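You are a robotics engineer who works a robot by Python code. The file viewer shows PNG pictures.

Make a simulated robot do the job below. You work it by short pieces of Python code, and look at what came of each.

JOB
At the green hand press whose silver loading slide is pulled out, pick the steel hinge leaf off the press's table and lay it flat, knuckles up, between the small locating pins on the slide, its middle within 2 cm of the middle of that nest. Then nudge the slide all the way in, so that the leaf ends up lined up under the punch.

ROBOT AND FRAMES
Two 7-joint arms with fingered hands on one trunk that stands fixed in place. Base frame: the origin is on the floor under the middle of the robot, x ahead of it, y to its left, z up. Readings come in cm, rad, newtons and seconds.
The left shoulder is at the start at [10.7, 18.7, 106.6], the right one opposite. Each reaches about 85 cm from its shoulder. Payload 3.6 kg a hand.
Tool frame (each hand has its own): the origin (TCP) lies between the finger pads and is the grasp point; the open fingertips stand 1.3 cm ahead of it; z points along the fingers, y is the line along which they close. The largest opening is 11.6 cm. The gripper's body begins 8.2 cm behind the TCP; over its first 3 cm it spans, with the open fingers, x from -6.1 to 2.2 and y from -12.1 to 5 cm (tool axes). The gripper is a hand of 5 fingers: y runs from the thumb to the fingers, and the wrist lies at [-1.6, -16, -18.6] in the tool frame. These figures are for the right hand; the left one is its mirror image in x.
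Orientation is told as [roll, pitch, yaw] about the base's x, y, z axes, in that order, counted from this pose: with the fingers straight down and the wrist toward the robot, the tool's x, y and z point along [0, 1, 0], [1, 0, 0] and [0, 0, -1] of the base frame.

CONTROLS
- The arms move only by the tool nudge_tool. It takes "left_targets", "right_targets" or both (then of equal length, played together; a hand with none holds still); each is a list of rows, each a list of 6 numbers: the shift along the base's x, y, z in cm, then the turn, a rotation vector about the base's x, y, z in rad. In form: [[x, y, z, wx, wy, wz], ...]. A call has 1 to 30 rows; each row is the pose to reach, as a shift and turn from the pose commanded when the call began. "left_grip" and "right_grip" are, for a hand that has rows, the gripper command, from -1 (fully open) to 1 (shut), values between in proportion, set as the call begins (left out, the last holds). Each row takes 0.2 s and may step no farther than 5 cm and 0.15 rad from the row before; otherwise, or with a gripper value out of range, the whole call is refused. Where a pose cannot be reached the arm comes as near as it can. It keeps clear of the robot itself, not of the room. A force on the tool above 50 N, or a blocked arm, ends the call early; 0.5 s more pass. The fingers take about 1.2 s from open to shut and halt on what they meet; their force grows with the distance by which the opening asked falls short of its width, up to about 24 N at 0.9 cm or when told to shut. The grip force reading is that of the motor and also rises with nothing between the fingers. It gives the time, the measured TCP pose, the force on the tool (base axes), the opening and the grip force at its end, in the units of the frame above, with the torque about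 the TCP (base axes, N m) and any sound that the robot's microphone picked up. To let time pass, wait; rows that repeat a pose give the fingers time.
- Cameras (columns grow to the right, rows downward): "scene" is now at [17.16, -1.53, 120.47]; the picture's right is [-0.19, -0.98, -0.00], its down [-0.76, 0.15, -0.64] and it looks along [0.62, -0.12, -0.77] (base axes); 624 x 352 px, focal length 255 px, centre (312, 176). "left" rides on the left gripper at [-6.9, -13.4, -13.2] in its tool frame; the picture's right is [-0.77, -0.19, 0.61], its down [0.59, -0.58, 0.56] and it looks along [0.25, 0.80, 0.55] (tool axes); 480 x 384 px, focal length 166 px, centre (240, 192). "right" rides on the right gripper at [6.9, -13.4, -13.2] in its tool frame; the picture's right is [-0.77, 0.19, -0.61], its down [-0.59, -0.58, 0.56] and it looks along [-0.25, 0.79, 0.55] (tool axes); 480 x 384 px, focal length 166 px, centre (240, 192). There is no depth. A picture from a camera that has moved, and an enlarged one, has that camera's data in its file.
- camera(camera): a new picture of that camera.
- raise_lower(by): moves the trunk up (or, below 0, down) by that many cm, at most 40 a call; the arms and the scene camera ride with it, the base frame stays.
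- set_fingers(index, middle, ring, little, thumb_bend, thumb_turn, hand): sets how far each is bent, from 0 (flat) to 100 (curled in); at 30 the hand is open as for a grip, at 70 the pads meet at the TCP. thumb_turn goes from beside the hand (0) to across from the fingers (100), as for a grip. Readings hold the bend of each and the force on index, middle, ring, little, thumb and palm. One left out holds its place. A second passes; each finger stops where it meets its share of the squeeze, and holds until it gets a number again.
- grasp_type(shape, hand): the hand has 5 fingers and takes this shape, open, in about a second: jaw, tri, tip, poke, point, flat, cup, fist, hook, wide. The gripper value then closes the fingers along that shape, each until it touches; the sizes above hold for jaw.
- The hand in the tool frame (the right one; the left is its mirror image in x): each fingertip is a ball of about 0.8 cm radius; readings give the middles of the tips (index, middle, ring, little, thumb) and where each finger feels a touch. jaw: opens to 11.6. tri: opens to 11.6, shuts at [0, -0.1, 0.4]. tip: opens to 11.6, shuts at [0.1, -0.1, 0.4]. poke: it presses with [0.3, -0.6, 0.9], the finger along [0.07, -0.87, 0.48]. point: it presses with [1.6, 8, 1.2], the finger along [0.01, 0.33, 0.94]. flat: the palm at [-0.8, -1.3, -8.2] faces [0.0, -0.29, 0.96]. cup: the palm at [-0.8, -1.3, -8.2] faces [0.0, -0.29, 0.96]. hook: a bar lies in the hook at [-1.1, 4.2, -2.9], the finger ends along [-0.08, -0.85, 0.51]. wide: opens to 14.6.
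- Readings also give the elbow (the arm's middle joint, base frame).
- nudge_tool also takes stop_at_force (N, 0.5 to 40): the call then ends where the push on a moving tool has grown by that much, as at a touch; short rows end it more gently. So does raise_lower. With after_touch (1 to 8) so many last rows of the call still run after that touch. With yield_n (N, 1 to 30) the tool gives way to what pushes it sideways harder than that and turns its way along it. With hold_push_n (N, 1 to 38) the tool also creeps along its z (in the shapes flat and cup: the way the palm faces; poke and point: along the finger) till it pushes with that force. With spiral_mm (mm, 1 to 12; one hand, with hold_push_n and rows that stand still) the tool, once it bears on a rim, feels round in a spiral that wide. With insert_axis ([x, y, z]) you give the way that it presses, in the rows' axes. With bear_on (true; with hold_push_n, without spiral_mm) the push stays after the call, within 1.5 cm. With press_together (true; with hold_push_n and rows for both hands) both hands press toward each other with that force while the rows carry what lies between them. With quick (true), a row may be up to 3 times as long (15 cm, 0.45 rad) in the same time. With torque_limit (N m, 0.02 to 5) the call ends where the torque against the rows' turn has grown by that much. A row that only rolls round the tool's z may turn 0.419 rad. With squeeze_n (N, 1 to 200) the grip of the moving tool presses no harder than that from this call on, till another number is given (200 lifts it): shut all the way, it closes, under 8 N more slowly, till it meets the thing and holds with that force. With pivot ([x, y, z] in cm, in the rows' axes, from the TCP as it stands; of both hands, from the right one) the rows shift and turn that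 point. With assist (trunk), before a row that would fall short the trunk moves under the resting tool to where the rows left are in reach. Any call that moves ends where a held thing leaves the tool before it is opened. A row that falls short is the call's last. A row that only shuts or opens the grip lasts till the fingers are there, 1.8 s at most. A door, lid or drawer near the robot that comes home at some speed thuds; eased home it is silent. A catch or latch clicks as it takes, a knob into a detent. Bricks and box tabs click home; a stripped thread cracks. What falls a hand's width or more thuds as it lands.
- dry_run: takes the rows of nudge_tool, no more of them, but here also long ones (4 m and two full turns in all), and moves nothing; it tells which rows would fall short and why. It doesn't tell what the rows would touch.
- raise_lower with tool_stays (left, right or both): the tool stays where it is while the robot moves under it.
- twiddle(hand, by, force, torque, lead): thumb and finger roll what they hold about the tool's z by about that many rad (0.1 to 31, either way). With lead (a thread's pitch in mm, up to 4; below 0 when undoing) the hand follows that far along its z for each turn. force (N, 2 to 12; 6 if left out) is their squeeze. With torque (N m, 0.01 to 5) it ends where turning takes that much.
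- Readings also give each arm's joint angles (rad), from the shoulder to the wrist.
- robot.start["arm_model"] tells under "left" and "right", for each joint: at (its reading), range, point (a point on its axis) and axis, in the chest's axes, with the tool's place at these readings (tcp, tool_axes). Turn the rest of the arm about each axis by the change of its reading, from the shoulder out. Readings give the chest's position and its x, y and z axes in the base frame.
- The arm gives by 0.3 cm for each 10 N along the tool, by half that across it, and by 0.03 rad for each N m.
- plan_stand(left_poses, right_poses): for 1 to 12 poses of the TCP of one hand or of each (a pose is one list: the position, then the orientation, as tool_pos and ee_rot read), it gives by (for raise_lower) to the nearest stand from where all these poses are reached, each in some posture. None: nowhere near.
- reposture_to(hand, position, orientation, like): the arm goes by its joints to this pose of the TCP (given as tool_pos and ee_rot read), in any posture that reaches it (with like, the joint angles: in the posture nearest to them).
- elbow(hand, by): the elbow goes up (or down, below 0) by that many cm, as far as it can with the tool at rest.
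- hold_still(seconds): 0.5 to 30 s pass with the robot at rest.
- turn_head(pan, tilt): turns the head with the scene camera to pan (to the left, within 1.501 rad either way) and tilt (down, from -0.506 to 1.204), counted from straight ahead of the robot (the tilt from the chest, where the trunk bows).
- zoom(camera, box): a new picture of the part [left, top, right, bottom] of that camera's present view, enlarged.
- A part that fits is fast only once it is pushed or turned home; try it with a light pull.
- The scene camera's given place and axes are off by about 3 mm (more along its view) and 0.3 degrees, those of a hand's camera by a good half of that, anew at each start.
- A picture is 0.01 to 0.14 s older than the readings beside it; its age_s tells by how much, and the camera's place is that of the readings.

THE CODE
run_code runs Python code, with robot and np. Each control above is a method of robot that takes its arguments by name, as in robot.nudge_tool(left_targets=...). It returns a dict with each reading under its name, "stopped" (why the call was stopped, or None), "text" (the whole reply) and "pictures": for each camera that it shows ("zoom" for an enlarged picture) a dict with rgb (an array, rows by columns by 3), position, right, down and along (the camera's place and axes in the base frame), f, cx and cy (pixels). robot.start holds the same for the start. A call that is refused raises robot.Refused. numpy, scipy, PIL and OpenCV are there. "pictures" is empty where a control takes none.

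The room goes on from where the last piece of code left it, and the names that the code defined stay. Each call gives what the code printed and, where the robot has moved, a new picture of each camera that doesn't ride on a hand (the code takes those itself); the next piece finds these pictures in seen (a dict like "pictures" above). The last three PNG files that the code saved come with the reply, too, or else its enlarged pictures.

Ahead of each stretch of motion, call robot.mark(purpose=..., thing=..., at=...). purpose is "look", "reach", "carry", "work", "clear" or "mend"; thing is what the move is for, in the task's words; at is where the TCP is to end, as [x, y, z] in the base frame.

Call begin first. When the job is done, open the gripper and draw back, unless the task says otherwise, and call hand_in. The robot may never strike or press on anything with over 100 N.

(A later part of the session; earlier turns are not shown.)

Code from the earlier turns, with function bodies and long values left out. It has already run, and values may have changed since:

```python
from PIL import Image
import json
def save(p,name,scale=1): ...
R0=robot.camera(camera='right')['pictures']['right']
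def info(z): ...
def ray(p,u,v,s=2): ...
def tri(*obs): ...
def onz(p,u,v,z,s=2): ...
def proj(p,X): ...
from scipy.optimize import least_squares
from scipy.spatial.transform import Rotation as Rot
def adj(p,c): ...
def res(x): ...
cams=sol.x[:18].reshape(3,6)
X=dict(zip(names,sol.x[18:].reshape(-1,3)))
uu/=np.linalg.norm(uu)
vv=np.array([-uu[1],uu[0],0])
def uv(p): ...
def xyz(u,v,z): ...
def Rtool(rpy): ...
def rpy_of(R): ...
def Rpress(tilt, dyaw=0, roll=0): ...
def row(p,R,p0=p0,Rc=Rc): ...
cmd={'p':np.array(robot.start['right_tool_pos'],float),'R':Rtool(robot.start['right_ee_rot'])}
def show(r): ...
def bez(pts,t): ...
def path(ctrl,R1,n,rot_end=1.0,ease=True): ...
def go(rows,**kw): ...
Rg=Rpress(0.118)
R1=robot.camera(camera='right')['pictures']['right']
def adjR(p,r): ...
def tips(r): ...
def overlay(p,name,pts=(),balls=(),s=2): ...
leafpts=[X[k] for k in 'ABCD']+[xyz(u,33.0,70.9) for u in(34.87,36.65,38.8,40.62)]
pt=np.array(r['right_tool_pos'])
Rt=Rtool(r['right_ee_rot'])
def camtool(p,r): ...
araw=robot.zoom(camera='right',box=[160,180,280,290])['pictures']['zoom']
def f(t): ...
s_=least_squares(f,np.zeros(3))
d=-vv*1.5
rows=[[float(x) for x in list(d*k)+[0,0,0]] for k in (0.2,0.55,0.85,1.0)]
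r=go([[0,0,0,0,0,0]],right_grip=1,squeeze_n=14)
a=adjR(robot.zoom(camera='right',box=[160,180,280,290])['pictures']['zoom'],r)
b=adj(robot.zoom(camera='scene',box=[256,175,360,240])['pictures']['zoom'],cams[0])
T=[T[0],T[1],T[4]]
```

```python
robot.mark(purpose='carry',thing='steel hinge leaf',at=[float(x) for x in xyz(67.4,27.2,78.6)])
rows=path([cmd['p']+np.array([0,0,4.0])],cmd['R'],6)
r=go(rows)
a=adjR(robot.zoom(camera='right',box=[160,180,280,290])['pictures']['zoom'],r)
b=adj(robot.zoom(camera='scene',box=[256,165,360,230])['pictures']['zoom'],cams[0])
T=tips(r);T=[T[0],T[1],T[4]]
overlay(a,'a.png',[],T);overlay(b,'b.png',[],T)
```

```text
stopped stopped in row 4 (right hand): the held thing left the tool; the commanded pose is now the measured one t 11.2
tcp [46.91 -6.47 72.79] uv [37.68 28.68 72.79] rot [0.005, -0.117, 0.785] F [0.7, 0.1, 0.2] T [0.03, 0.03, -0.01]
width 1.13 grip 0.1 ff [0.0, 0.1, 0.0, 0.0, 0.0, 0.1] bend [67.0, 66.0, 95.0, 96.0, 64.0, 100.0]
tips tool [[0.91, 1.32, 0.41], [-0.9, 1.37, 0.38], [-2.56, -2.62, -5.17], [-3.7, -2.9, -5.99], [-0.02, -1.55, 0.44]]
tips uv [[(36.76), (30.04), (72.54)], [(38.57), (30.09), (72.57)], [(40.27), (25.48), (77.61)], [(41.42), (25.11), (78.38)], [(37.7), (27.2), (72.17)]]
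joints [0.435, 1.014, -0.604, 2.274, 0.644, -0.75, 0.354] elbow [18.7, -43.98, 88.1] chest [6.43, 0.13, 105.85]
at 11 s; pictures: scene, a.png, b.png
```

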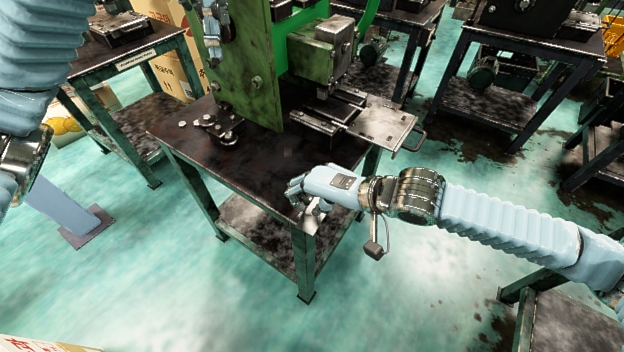

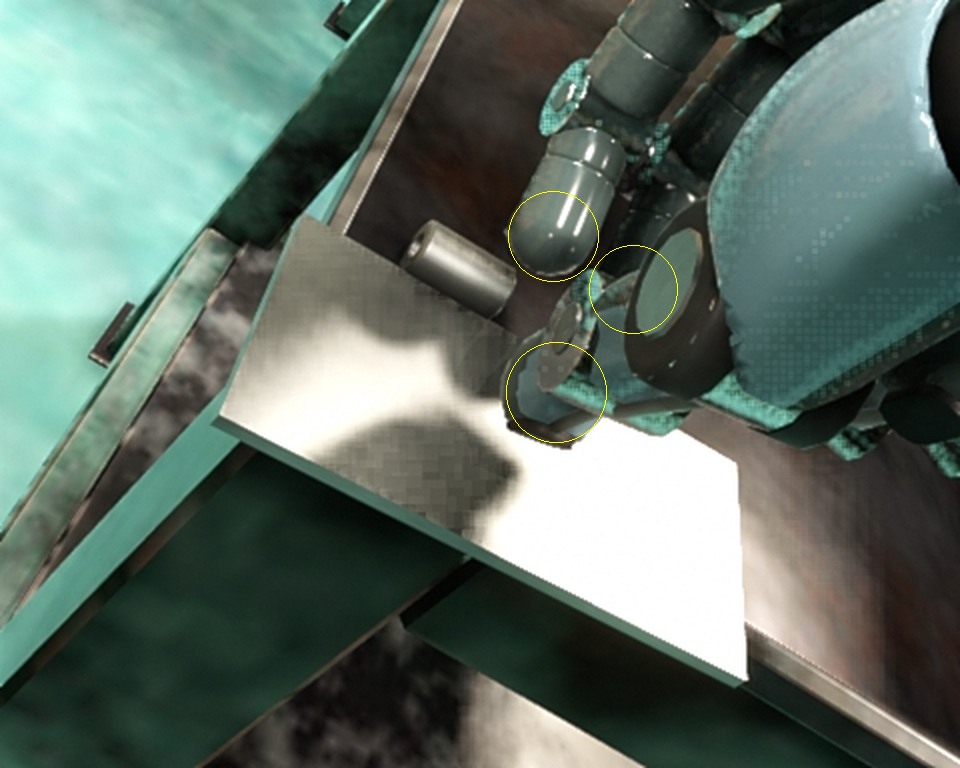

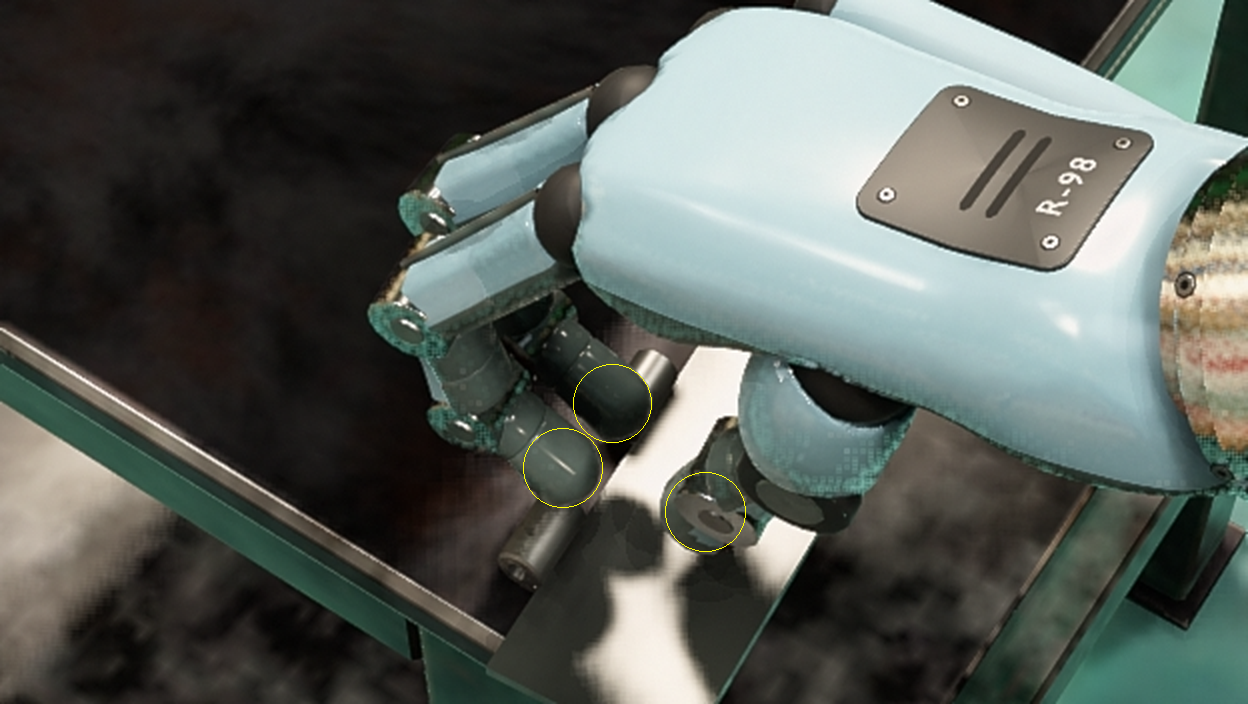

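```python
import os,glob
print(sorted(os.listdir('.')))
print(r['text'])
b=adj(robot.zoom(camera='scene',box=[256,181,360,240])['pictures']['zoom'],cams[0])
c=adj(robot.zoom(camera='left',box=[370,284,480,384])['pictures']['zoom'],cams[1])
overlay(b,'b.png',[],[]);overlay(c,'c.png',[],[])
for (u_,v_) in [(302,216),(219,414),(747,680),(737,463)]:
    print(uv(onz(a,u_,v_,70.69)))
```

```text
['.link', '.mark', '.new', '.shown', 'L0.png', 'R0.png', 'R1.png', 'a.png', 'a2.png', 'b.png', 'b2.png', 'c.png', 'now.json', 'pics', 'printed.txt', 's.png', 'z1.png', 'z2.png', 'zl1.png', 'zl2.png', 'zr1.png', 'zr2.png', 'zr3.png', 'zs1.png', 'zs2.png', 'zs3.png']
time: 11.2
left_tool_pos: [60.93, 5.02, 103.77]
left_ee_rot: [-0.002, 0.0, 0.002]
left_ft_force: [0.0, 0.7, 0.1]
left_torque: [0.01, -0.03, 0.02]
left_width: 11.56
left_grasp_force: 0.2
left_shape: jaw
left_bend: [30.0, 30.0, 30.0, 30.0, 30.0, 98.0]
left_finger forces: [0.1, 0.0, 0.1, 0.0, 0.0, 0.0]
left_fingertips: [[-0.92, 6.6, 0.55], [1.01, 6.68, 0.53], [2.76, 6.58, -0.01], [4.41, 6.61, -2.03], [-0.05, -6.71, 0.32]]
left_joint angles: [1.477, 0.632, -0.452, 1.904, 0.665, -2.002, 0.932]
left_elbow: [40.68, 27.39, 102.97]
right_tool_pos: [46.91, -6.47, 72.79]
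right_ee_rot: [0.005, -0.117, 0.785]
right_ft_force: [0.7, 0.1, 0.2]
right_torque: [0.03, 0.03, -0.01]
right_width: 1.13
right_grasp_force: 0.1
right_shape: tri
right_bend: [67.0, 66.0, 95.0, 96.0, 64.0, 100.0]
right_finger forces: [0.0, 0.1, 0.0, 0.0, 0.0, 0.1]
right_fingertips: [[0.91, 1.32, 0.41], [-0.9, 1.37, 0.38], [-2.56, -2.62, -5.17], [-3.7, -2.9, -5.99], [-0.02, -1.55, 0.44]]
right_joint angles: [0.435, 1.014, -0.604, 2.274, 0.644, -0.75, 0.354]
right_elbow: [18.7, -43.98, 88.1]
right joints allow a turn about the tool's z of: [1.745, -0.349]
trunk travel left (down, up): [-25.0, 51.2]
chest position: [6.43, 0.13, 105.85]
chest axes: [[0.9771, 0.0, -0.2129], [0.0, 1.0, 0.0002], [0.2129, -0.0002, 0.9771]]
head pan, tilt: [-0.195, 0.88]
stopped in row 4 (right hand): the held thing left the tool; the commanded pose is now the measured one
[33.01 28.93 70.69]
[33.38 24.74 70.69]
[43.19 25.64 70.69]
[42.81 29.97 70.69]
at 11 s; pictures: b.png, c.png
```

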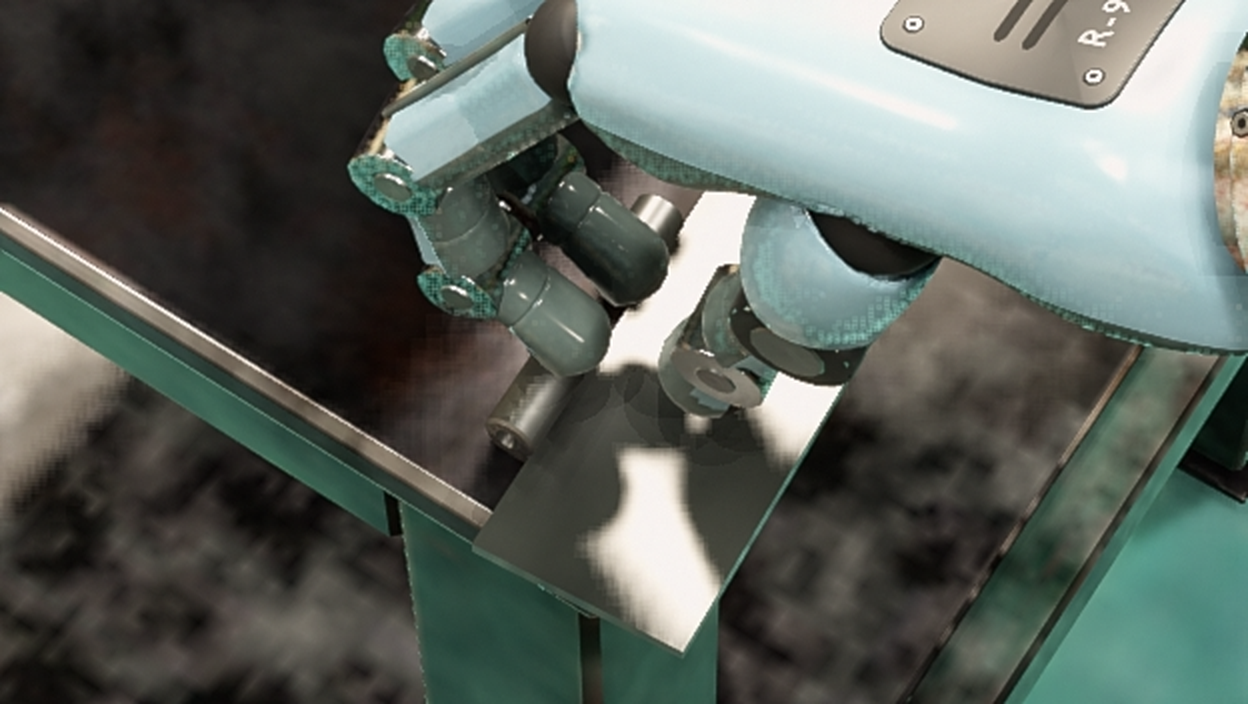

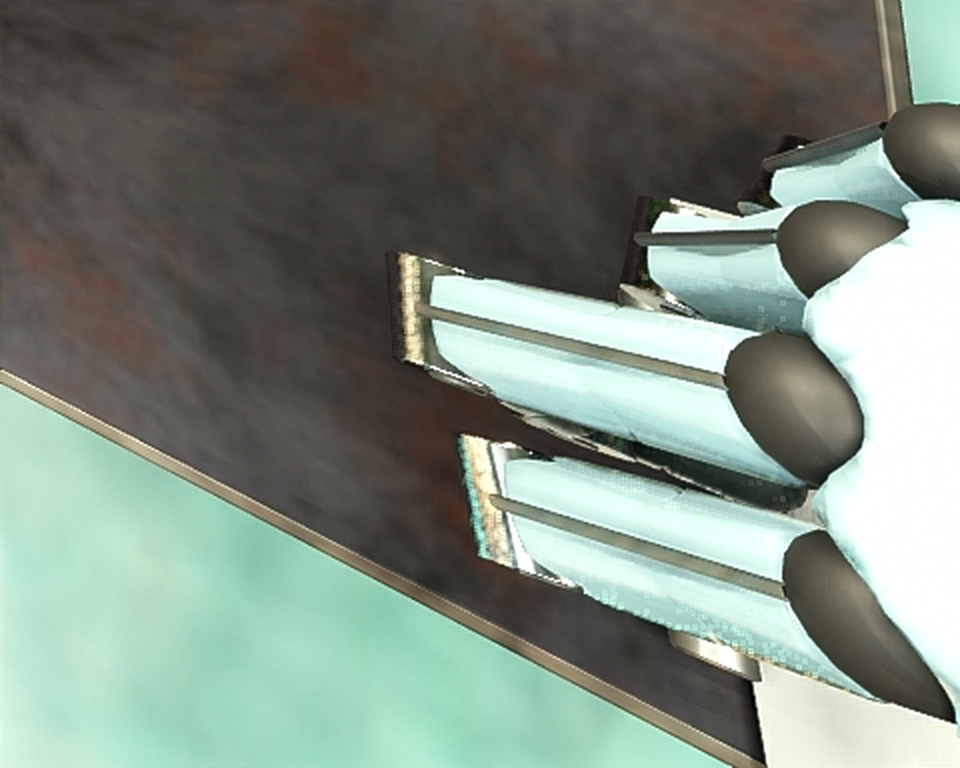

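```python
print(sorted(os.listdir('pics')))
for (u_,v_) in [(473,544),(683,652)]:
    print('scene',uv(onz(b,u_,v_,70.69)))
print('D',uv(tri((b,473,544),(a,302,216))[0]),'C',uv(tri((b,683,652),(a,219,414))[0]))
print('kn',uv(tri((b,507,440),(a,416,241))[0]))
im=Image.open('pics/'+sorted(os.listdir('pics'))[-1]);print(im.info)
```

```text
['000_left.json', '000_left.png', '000_right.json', '000_right.png', '000_scene.json', '000_scene.png', '001_scene.json', '001_scene.png', '002_zoom.json', '002_zoom.png', '003_zoom.json', '003_zoom.png', '004_left.json', '004_left.png', '005_right.json', '005_right.png', '006_zoom.json', '006_zoom.png', '007_zoom.json', '007_zoom.png', '008_zoom.json', '008_zoom.png', '009_zoom.json', '009_zoom.png', '010_zoom.json', '010_zoom.png', '011_zoom.json', '011_zoom.png', '012_zoom.json', '012_zoom.png', '013_zoom.json', '013_zoom.png', '015_scene.json', '015_scene.png', '019_right.json', '019_right.png', '020_scene.json', '020_scene.png', '021_zoom.json', '021_zoom.png', '022_zoom.json', '022_zoom.png', '023_zoom.json', '023_zoom.png', '024_zoom.json', '024_zoom.png', '025_zoom.json', '025_zoom.png', '027_zoom.json', '027_zoom.png', '028_zoom.json', '028_zoom.png', '029_scene.json', '029_scene.png', '030_zoom.json', '030_zoom.png', '033_zoom.json', '033_zoom.png', '034_zoom.json', '034_zoom.png', '035_scene.json', '035_scene.png', '037_zoom.json', '037_zoom.png', '038_zoom.json', '038_zoom.png', '039_scene.json', '039_scene.png', '040_zoom.json', '040_zoom.png', '041_zoom.json', '041_zoom.png']
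scene [33.02 29.31 70.69]
scene [33.39 24.97 70.69]
D [33.12 29.43 70.28] C [33.48 25.03 70.36]
kn [35.04 30.04 70.72]
{}
at 11 s; pictures: none, as the robot has not moved
```

```python
def load(n):
    j=json.load(open('pics/%s.json'%n));p={k:(np.array(v) if isinstance(v,list) else v) for k,v in j.items()};p['rgb']=np.array(Image.open('pics/%s.png'%n).convert('RGB'));return p
ga=load('033_zoom');gb=adj(load('034_zoom'),cams[0]);ga=adjR(ga,r)
print('IP',uv(tri((ga,546,343),(gb,713,472))[0]),'nail',uv(tri((ga,520,527),(gb,800,500))[0]))
print('MCP',uv(tri((ga,678,212),(gb,735,422))[0]))
print('D',uv(tri((ga,367,120),(gb,441,541))[0]),'C',uv(tri((ga,279,296),(gb,623,641))[0]))
print('D,C on plane',uv(onz(gb,441,541,70.69)),uv(onz(gb,623,641,70.69)), 'hand',uv(onz(ga,367,120,70.69)),uv(onz(ga,279,296,70.69)),uv(onz(ga,801,606,70.69)))
print('index DIP cap',uv(tri((ga,603,35),(gb,395,305))[0]))
print('now: thumb IP',uv(tri((a,565,322),(b,713,380))[0]),'index DIP',uv(tri((a,566,97),(b,455,296))[0]))
Image.fromarray(gb['rgb']).crop((160,80,460,300)).resize((1500,1100),Image.LANCZOS).save('g.png')
Image.fromarray(ga['rgb']).crop((200,40,380,300)).resize((900,1300),Image.LANCZOS).save('g2.png')
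```

```text
IP [36.35 26.16 72.26] nail [37.76 24.97 70.2 ]
MCP [35.77 25.31 75.82]
D [32.85 30.37 70.48] C [33.08 26.09 70.34]
D,C on plane [32.82 30.31 70.69] [33.07 26.04 70.69] hand [32.76 30.04 70.69] [32.9  25.66 70.69] [42.73 26.16 70.69]
index DIP cap [35.57 33.41 73.05]
now: thumb IP [36.59 26.5  74.03] index DIP [35.4  31.21 74.28]
at 11 s; pictures: g.png, g2.png
```

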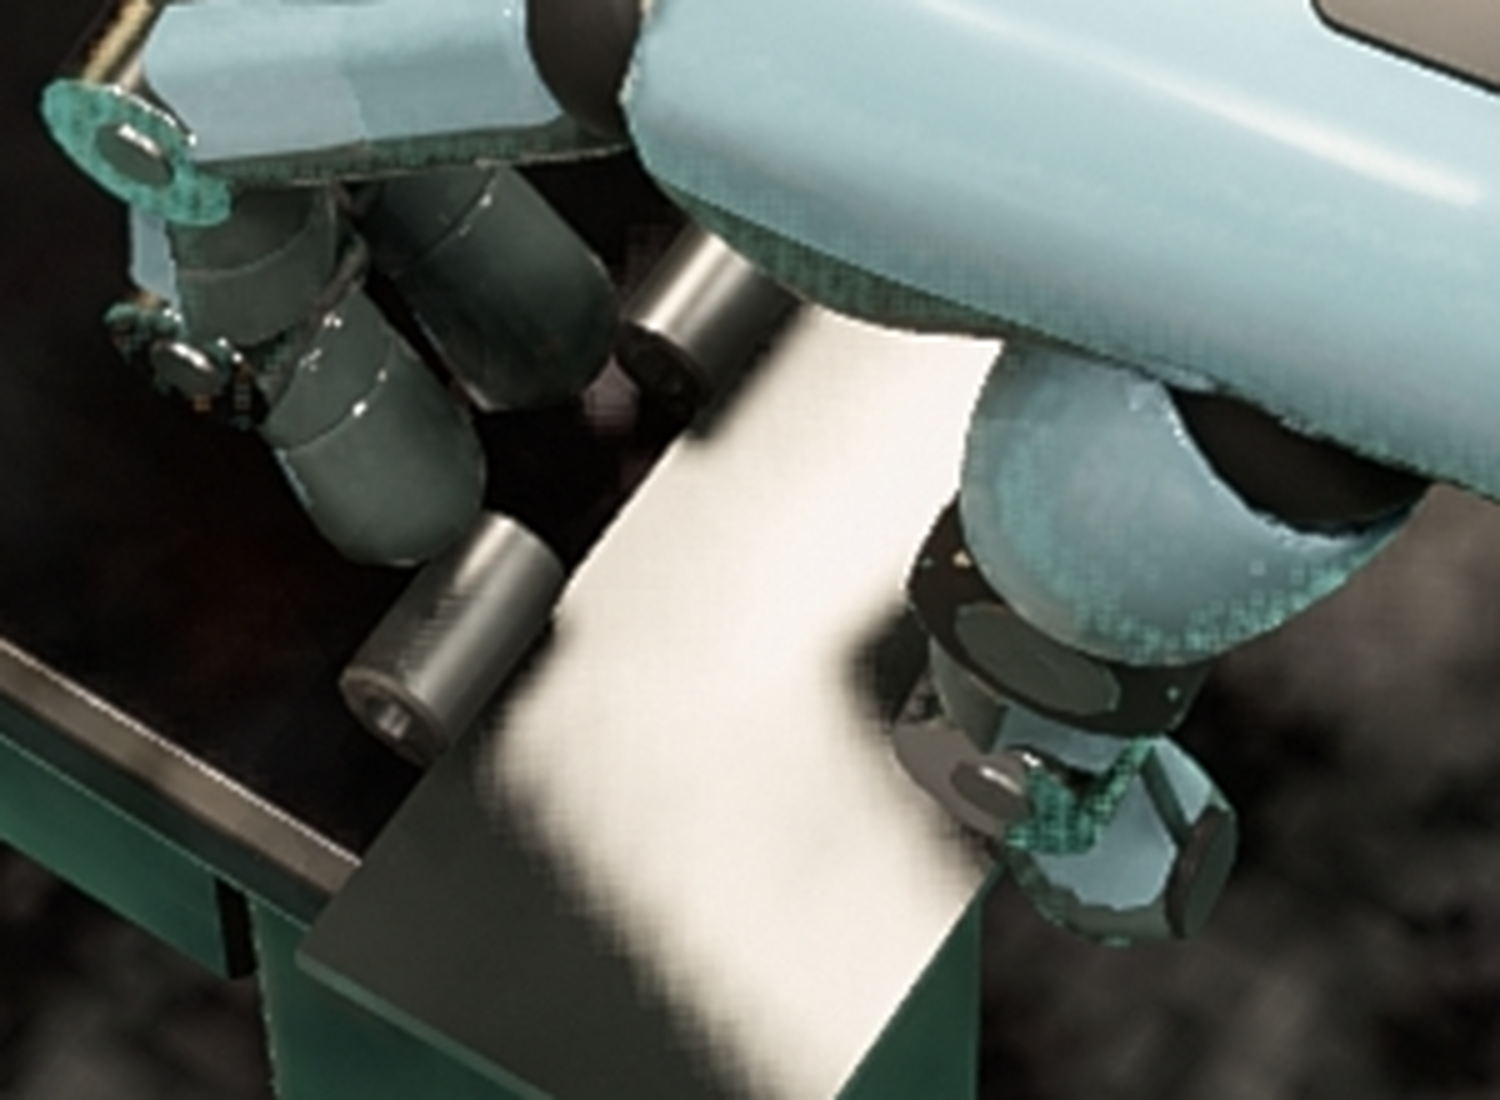

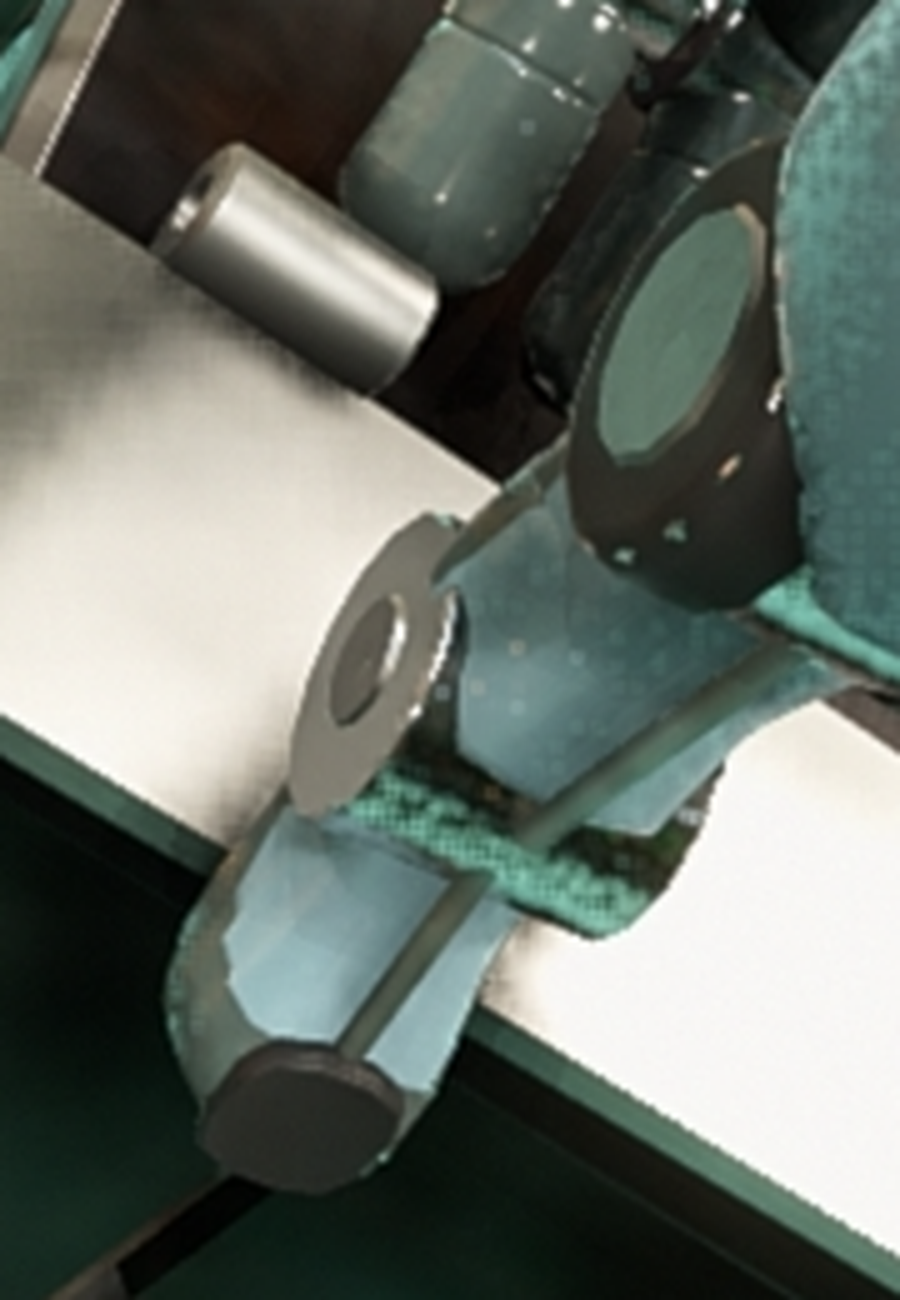

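```python
ly=np.radians(5.3)
e1=uu*np.cos(ly)+vv*np.sin(ly);e2=-uu*np.sin(ly)+vv*np.cos(ly)
def Rleaf(tilt): return Rot.from_rotvec([0,0,ly]).as_matrix()@Rpress(tilt)
R2=Rleaf(0.18)
kn=xyz(37.9,30.26,0)
fm=kn+e2*1.6+np.array([0,0,71.2])
robot.mark(purpose='mend',thing='steel hinge leaf',at=[float(x) for x in fm-R2@np.array([0,6.0,0.47])])
r=robot.set_fingers(index=34,middle=34,thumb_bend=61,hand='right');show(r)
ft=np.array(r['right_fingertips']);fmid=(ft[0]+ft[1])/2
goal=fm-R2@fmid
print('goal',uv(goal),'thumb',uv(goal+R2@ft[4]),'now',uv(cmd['p']))
```

```text
stopped None t 12.7
tcp [46.91 -6.47 72.79] uv [37.68 28.68 72.79] rot [0.003, -0.117, 0.785] F [-0.3, -0.4, 0.2] T [-0.01, 0.04, 0.03]
width 3.03 grip 0.1 ff [0.0, 0.0, 0.0, 0.0, 0.0, 0.1] bend [53.0, 52.0, 95.0, 96.0, 70.0, 100.0]
tips tool [[0.79, 3.14, 0.81], [-0.97, 3.18, 1.1], [-2.56, -2.62, -5.17], [-3.49, -2.96, -6.02], [0.04, -1.2, 0.31]]
tips uv [[(36.88), (31.9), (72.35)], [(38.64), (31.97), (72.07)], [(40.26), (25.48), (77.61)], [(41.19), (25.05), (78.41)], [(37.64), (27.53), (72.34)]]
joints [0.435, 1.014, -0.604, 2.274, 0.644, -0.752, 0.354] elbow [18.7, -43.98, 88.1] chest [6.43, 0.13, 105.85]
goal [37.97 28.58 71.57] thumb [38.03 27.45 71.05] now [37.68 28.68 72.79]
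at 13 s; pictures: scene
```

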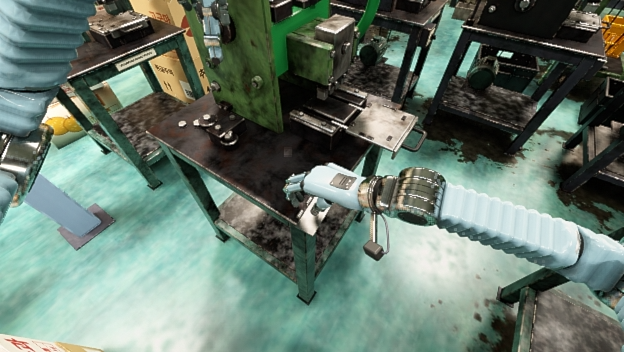

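```python
print(r['text'])
q=robot.zoom(camera='scene',box=[256,181,360,240]);print(q.keys());print(q['text'])
b=adj(q['pictures']['zoom'],cams[0]);overlay(b,'b.png',[],[])
```

```text
time: 12.7
left_tool_pos: [60.93, 5.02, 103.77]
left_ee_rot: [-0.002, -0.002, 0.002]
left_ft_force: [-0.9, 1.2, 0.1]
left_mean force: [0.08, 0.34, -0.06]
left_torque: [0.01, 0.0, -0.02]
left_width: 11.56
left_grasp_force: 0.1
left_shape: jaw
left_bend: [30.0, 30.0, 30.0, 30.0, 30.0, 98.0]
left_finger forces: [0.1, 0.0, 0.1, 0.1, 0.1, 0.1]
left_fingertips: [[-0.92, 6.6, 0.55], [1.01, 6.68, 0.53], [2.76, 6.58, -0.01], [4.41, 6.61, -2.03], [-0.05, -6.71, 0.32]]
left_joint angles: [1.477, 0.632, -0.452, 1.904, 0.665, -2.002, 0.932]
left_elbow: [40.68, 27.39, 102.97]
right_tool_pos: [46.91, -6.47, 72.79]
right_ee_rot: [0.003, -0.117, 0.785]
right_ft_force: [-0.3, -0.4, 0.2]
right_mean force: [-0.27, 0.09, -0.03]
right_torque: [-0.01, 0.04, 0.03]
right_width: 3.03
right_grasp_force: 0.1
right_shape: fingers
right_bend: [53.0, 52.0, 95.0, 96.0, 70.0, 100.0]
right_finger forces: [0.0, 0.0, 0.0, 0.0, 0.0, 0.1]
right_fingertips: [[0.79, 3.14, 0.81], [-0.97, 3.18, 1.1], [-2.56, -2.62, -5.17], [-3.49, -2.96, -6.02], [0.04, -1.2, 0.31]]
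right_joint angles: [0.435, 1.014, -0.604, 2.274, 0.644, -0.752, 0.354]
right_elbow: [18.7, -43.98, 88.1]
trunk travel left (down, up): [-25.0, 51.2]
chest position: [6.43, 0.13, 105.85]
chest axes: [[0.9771, 0.0, -0.2129], [0.0, 1.0, 0.0002], [0.2129, -0.0001, 0.9771]]
head pan, tilt: [-0.195, 0.88]
dict_keys(['stopped', 'text', '5.97 times; it has an f, cx and cy of its own', 'pictures'])
5.97 times; it has an f, cx and cy of its own
at 13 s; pictures: b.png
```

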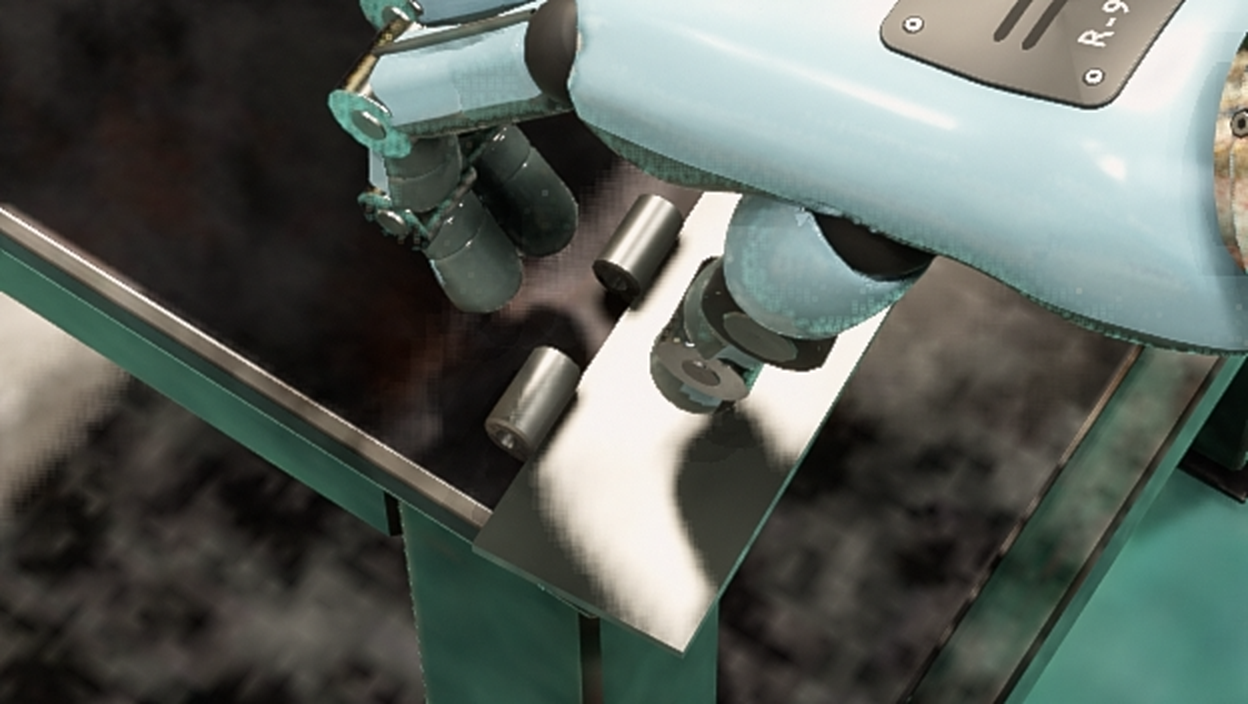

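```python
a=adjR(robot.zoom(camera='right',box=[160,180,280,290])['pictures']['zoom'],r)
T=tips(r);T=[T[0],T[1],T[4]]
overlay(a,'a.png',[],T);overlay(b,'b.png',[],T)
```

```text
at 13 s; pictures: a.png, b.png
```

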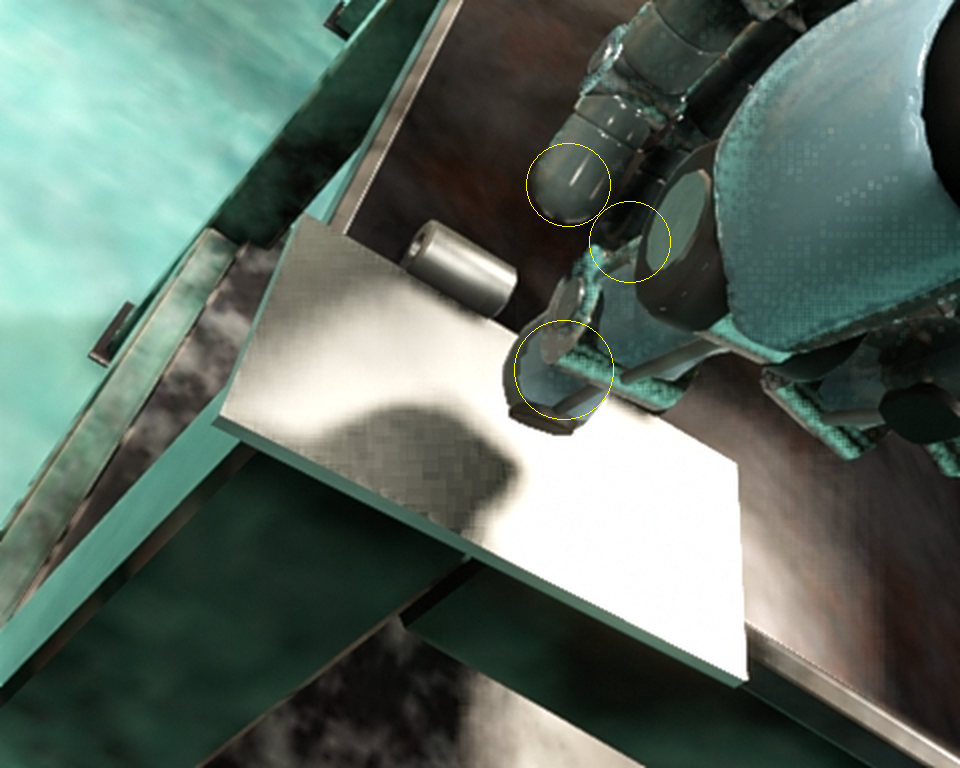

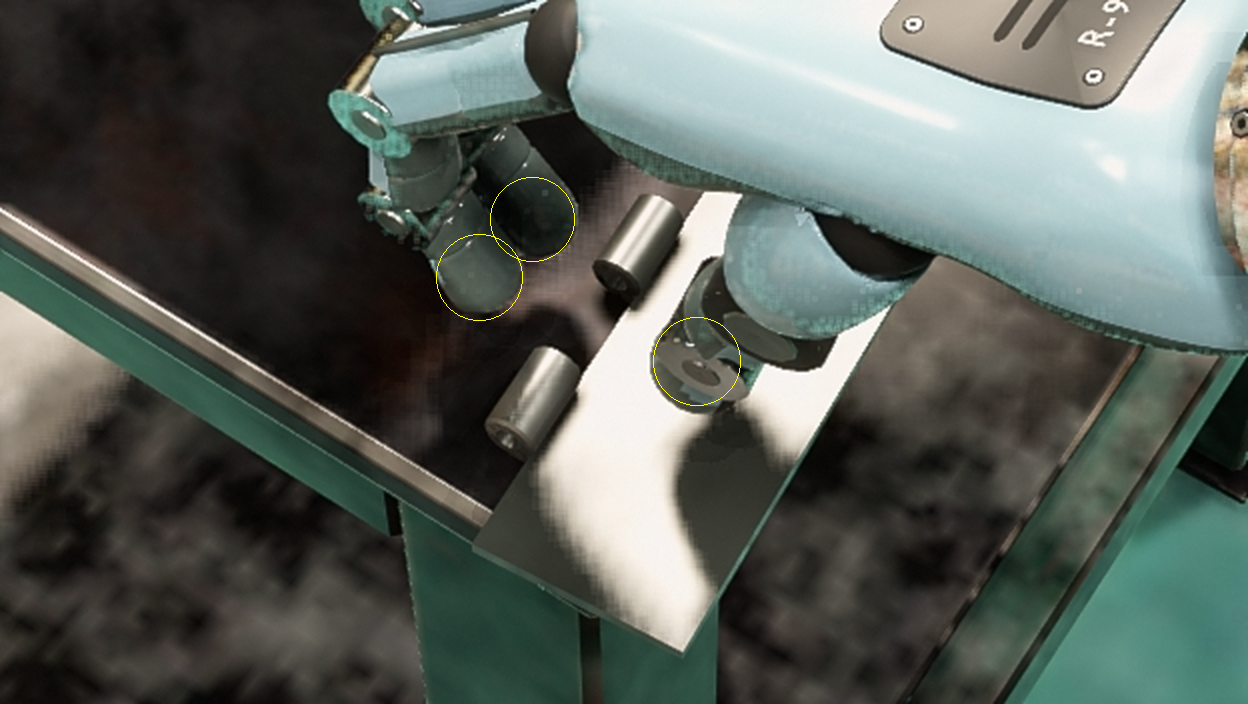

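```python
print('thumb IP',uv(tri((a,567,300),(b,700,372))[0]))
r=robot.set_fingers(index=31,middle=31,hand='right');show(r)
```

```text
thumb IP [36.48 26.72 74.21]
stopped None t 14.0
tcp [46.91 -6.47 72.79] uv [37.68 28.68 72.79] rot [0.003, -0.117, 0.785] F [0.6, 0.0, -0.8] T [0.04, -0.02, 0.02]
width 6.26 grip 0.0 ff [0.0, 0.0, 0.0, 0.0, 0.0, 0.0] bend [35.0, 36.0, 95.0, 96.0, 61.0, 100.0]
tips tool [[0.82, 5.85, 0.53], [-0.96, 5.72, 0.71], [-2.56, -2.62, -5.17], [-3.49, -2.96, -6.02], [-0.1, -1.83, 0.47]]
tips uv [[(36.85), (34.55), (72.95)], [(38.62), (34.45), (72.75)], [(40.26), (25.48), (77.61)], [(41.19), (25.05), (78.41)], [(37.78), (26.92), (72.11)]]
joints [0.435, 1.014, -0.604, 2.274, 0.644, -0.752, 0.354] elbow [18.7, -43.98, 88.1] chest [6.43, 0.13, 105.85]
at 14 s; pictures: scene
```

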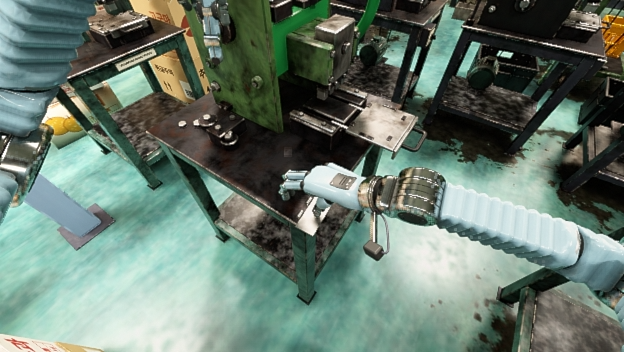

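```python
R2=Rleaf(0.185)
fmid=np.array([-0.07,6.42,0.51])
fm=kn+e2*1.75+np.array([0,0,71.6])
goal=fm-R2@fmid
via=goal.copy();via[2]=cmd['p'][2]+0.3
rows=path([via,via,goal],R2,8,0.8)
for w in rows:
    p=cmd['p']+w[:3];R=Rot.from_rotvec(w[3:]).as_matrix()@cmd['R']
    print('thumb',uv(p+R@np.array([-0.1,-1.83,0.47])),'fingers',uv(p+R@fmid))
```

```text
thumb [37.82 26.75 72.12] fingers [37.73 34.94 73.08]
thumb [37.94 26.26 72.15] fingers [37.73 34.44 73.2 ]
thumb [38.12 25.52 72.18] fingers [37.74 33.68 73.36]
thumb [38.33 24.65 72.14] fingers [37.77 32.77 73.45]
thumb [38.48 24.01 71.59] fingers [37.79 32.11 73.  ]
thumb [38.52 23.93 70.82] fingers [37.74 32.01 72.29]
thumb [38.52 23.92 70.3 ] fingers [37.74 32.   71.78]
thumb [38.52 23.92 70.12] fingers [37.74 32.   71.6 ]
at 14 s; pictures: none, as the robot has not moved
```

```python
r=go(rows)
def look(boxb=[256,181,360,240],pts=()):
    global a,b
    a=adjR(robot.zoom(camera='right',box=[160,180,280,290])['pictures']['zoom'],r)
    b=adj(robot.zoom(camera='scene',box=boxb)['pictures']['zoom'],cams[0])
    T=tips(r);T=[T[0],T[1],T[4]]
    overlay(a,'a.png',pts,T);overlay(b,'b.png',pts,T)
pc=xyz(38.15,27.57,70.69)
lp=[pc+e1*i*4.96+e2*j*2.18 for i in(-1,1) for j in(-1,1)]+[pc+e1*s_+e2*2.7+[0,0,0.2] for s_ in(-2.87,-1.07,1.07,2.87)]
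look(pts=lp)
```

```text
stopped None t 16.0
tcp [45.04 -9.   70.88] uv [38.15 25.57 70.88] rot [0.001, -0.185, 0.872] F [-0.1, -0.2, -0.6] T [0.0, -0.02, 0.03]
width 7.07 grip 0.2 ff [0.1, 0.1, 0.0, 0.1, 0.0, 0.0] bend [31.0, 31.0, 95.0, 96.0, 61.0, 100.0]
tips tool [[0.92, 6.44, 0.47], [-1.01, 6.38, 0.39], [-2.56, -2.62, -5.17], [-3.49, -2.96, -6.02], [-0.09, -2.09, 0.58]]
tips uv [[(36.67), (31.88), (71.6)], [(38.59), (31.98), (71.67)], [(41.02), (22.29), (75.48)], [(41.99), (21.88), (76.25)], [(38.41), (23.64), (69.93)]]
joints [0.34, 1.157, -0.644, 2.225, 0.754, -0.44, 0.197] elbow [15.79, -46.5, 91.56] chest [6.43, 0.13, 105.85]
at 16 s; pictures: scene, a.png, b.png
```

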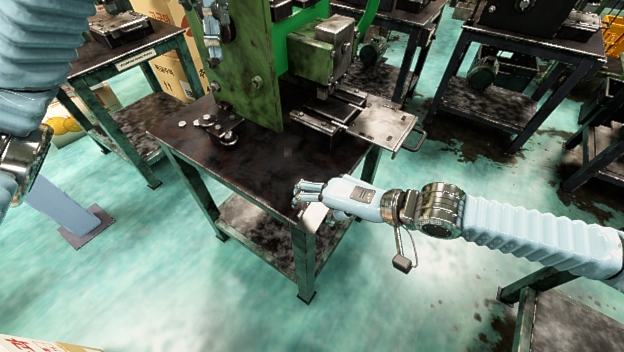

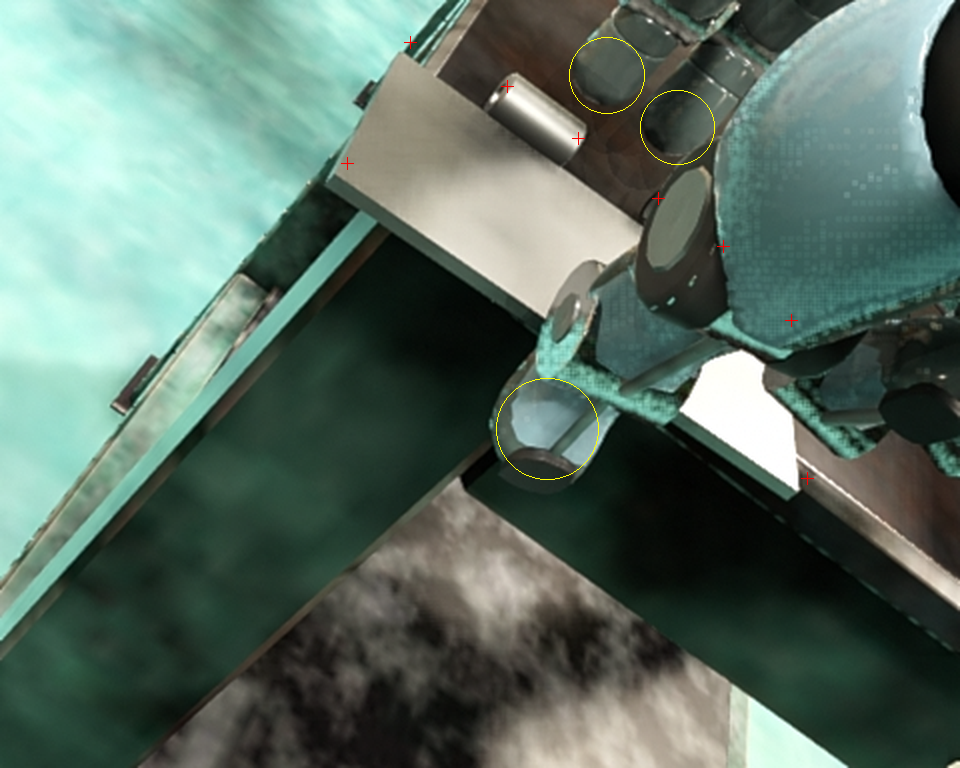

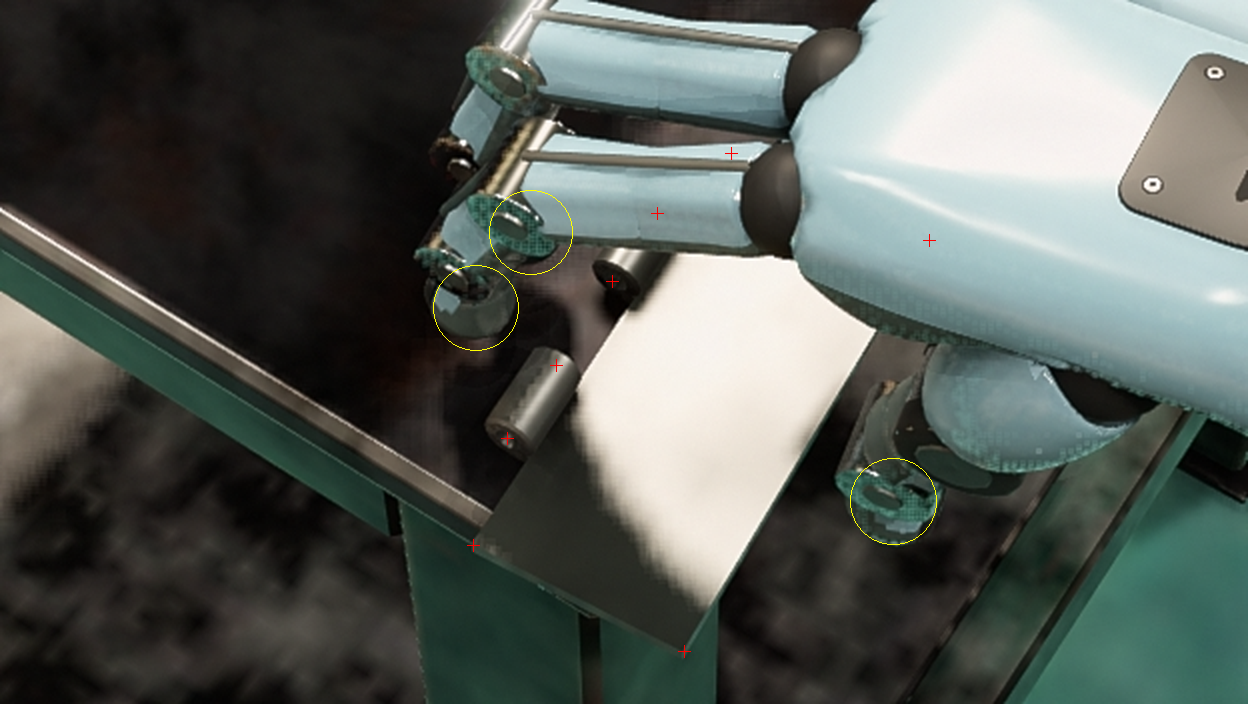

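```python
def f(t):
    return np.concatenate([proj(a,P_+t)*2-w for P_,w in ((lp[1],(401,53)),(lp[0],(331,175)),(lp[2],(799,487)))])
s_=least_squares(f,np.zeros(3));t=s_.x;print('leaf shift in reading frame',t@e1,t@e2,t[2],s_.fun)
T=tips(r);m=(T[0]+T[1])/2-(pc+t)
print('finger mid rel leaf',m@e1,m@e2-2.7,m[2]+0.3)
m=(T[0]+T[1])/2-pc;print('by scene',m@e1,m@e2-2.7,m[2]+0.3, 'cmd-reading',(cmd['p']-r['right_tool_pos'])@e1,(cmd['p']-r['right_tool_pos'])@e2)
print('thumb IP',uv(tri((a,566,313),(b,882,497))[0]))
```

```text
leaf shift in reading frame -0.0720172779752192 -0.16405700132005552 -0.20437769603928257 [-1.89 -1.94  3.19 -0.49 -1.85  2.38]
finger mid rel leaf -0.04289138894469399 1.8554911910582463 1.4507683673903984
by scene -0.11490866691991304 1.6914341897381906 1.2463906713511108 cmd-reading 0.1117224187994549 0.035422093902510866
thumb IP [37.19 23.31 72.12]
at 16 s; pictures: none, as the robot has not moved
```

```python
d=e1*0.07-e2*0.38
rows=[[float(x) for x in list(d*k+np.array([0,0,-z_]))+[0,0,0]] for k,z_ in ((0.4,0.12),(0.8,0.24),(1,0.34),(1,0.42),(1,0.5),(1,0.58),(1,0.66),(1,0.74),(1,0.82))]
r=go(rows,stop_at_force=1.5)
look(pts=lp)
```

```text
stopped None t 18.2
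tcp [44.97 -9.35 70.12] uv [38.35 25.28 70.12] rot [0.0, -0.185, 0.872] F [0.3, 0.0, -0.1] T [0.01, 0.01, -0.01]
width 7.07 grip 0.2 ff [0.0, 0.0, 0.0, 0.0, 0.0, 0.0] bend [31.0, 31.0, 95.0, 96.0, 61.0, 100.0]
tips tool [[0.92, 6.44, 0.47], [-1.01, 6.38, 0.39], [-2.56, -2.62, -5.17], [-3.49, -2.96, -6.02], [-0.09, -2.09, 0.58]]
tips uv [[(36.86), (31.59), (70.84)], [(38.79), (31.68), (70.91)], [(41.21), (21.99), (74.72)], [(42.18), (21.59), (75.49)], [(38.61), (23.35), (69.17)]]
joints [0.326, 1.162, -0.654, 2.21, 0.752, -0.41, 0.183] elbow [15.29, -46.43, 91.37] chest [6.43, 0.13, 105.85]
at 18 s; pictures: scene, a.png, b.png
```

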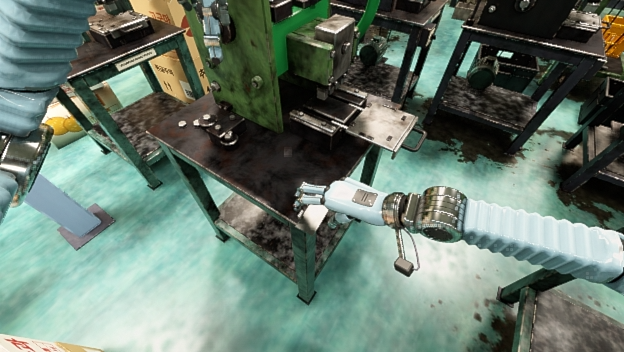

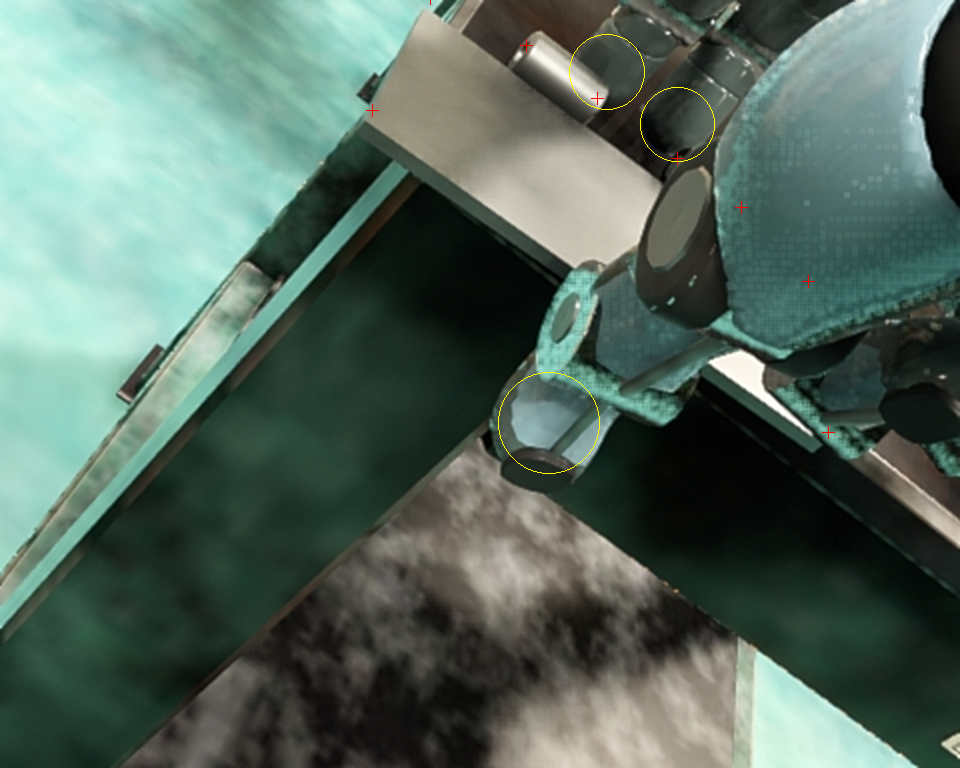

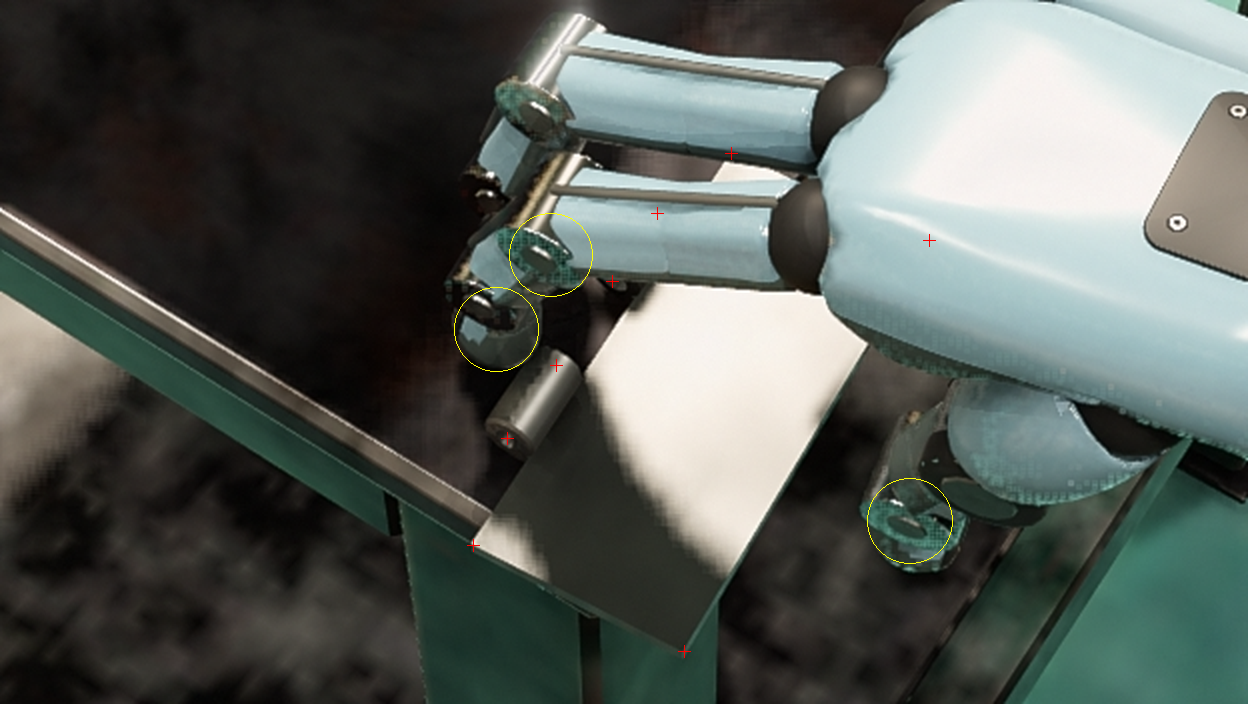

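```python
r=robot.set_fingers(thumb_bend=86,hand='right');show(r)
look(pts=lp)
```

```text
stopped None t 19.4
tcp [44.97 -9.35 70.09] uv [38.35 25.28 70.09] rot [0.0, -0.183, 0.872] F [0.7, 0.7, 1.1] T [-0.01, 0.0, -0.03]
width 4.5 grip 2.5 ff [1.7, 0.9, 0.0, 0.0, 1.5, 0.1] bend [31.0, 31.0, 95.0, 96.0, 69.0, 100.0]
tips tool [[0.78, 6.4, 0.3], [-0.88, 6.43, 0.38], [-2.56, -2.62, -5.17], [-3.49, -2.96, -6.02], [0.26, 0.44, -0.24]]
tips uv [[(37.01), (31.53), (70.96)], [(38.66), (31.72), (70.89)], [(41.21), (22.0), (74.7)], [(42.18), (21.6), (75.47)], [(38.06), (25.64), (70.41)]]
joints [0.326, 1.161, -0.654, 2.21, 0.752, -0.41, 0.183] elbow [15.29, -46.43, 91.37] chest [6.44, 0.13, 105.85]
right_touch: [[0.93, 5.79, 0.07], [-1.0, 6.57, 1.31], -, -, [0.39, 0.62, -1.64]]
at 19 s; pictures: scene, a.png, b.png
```

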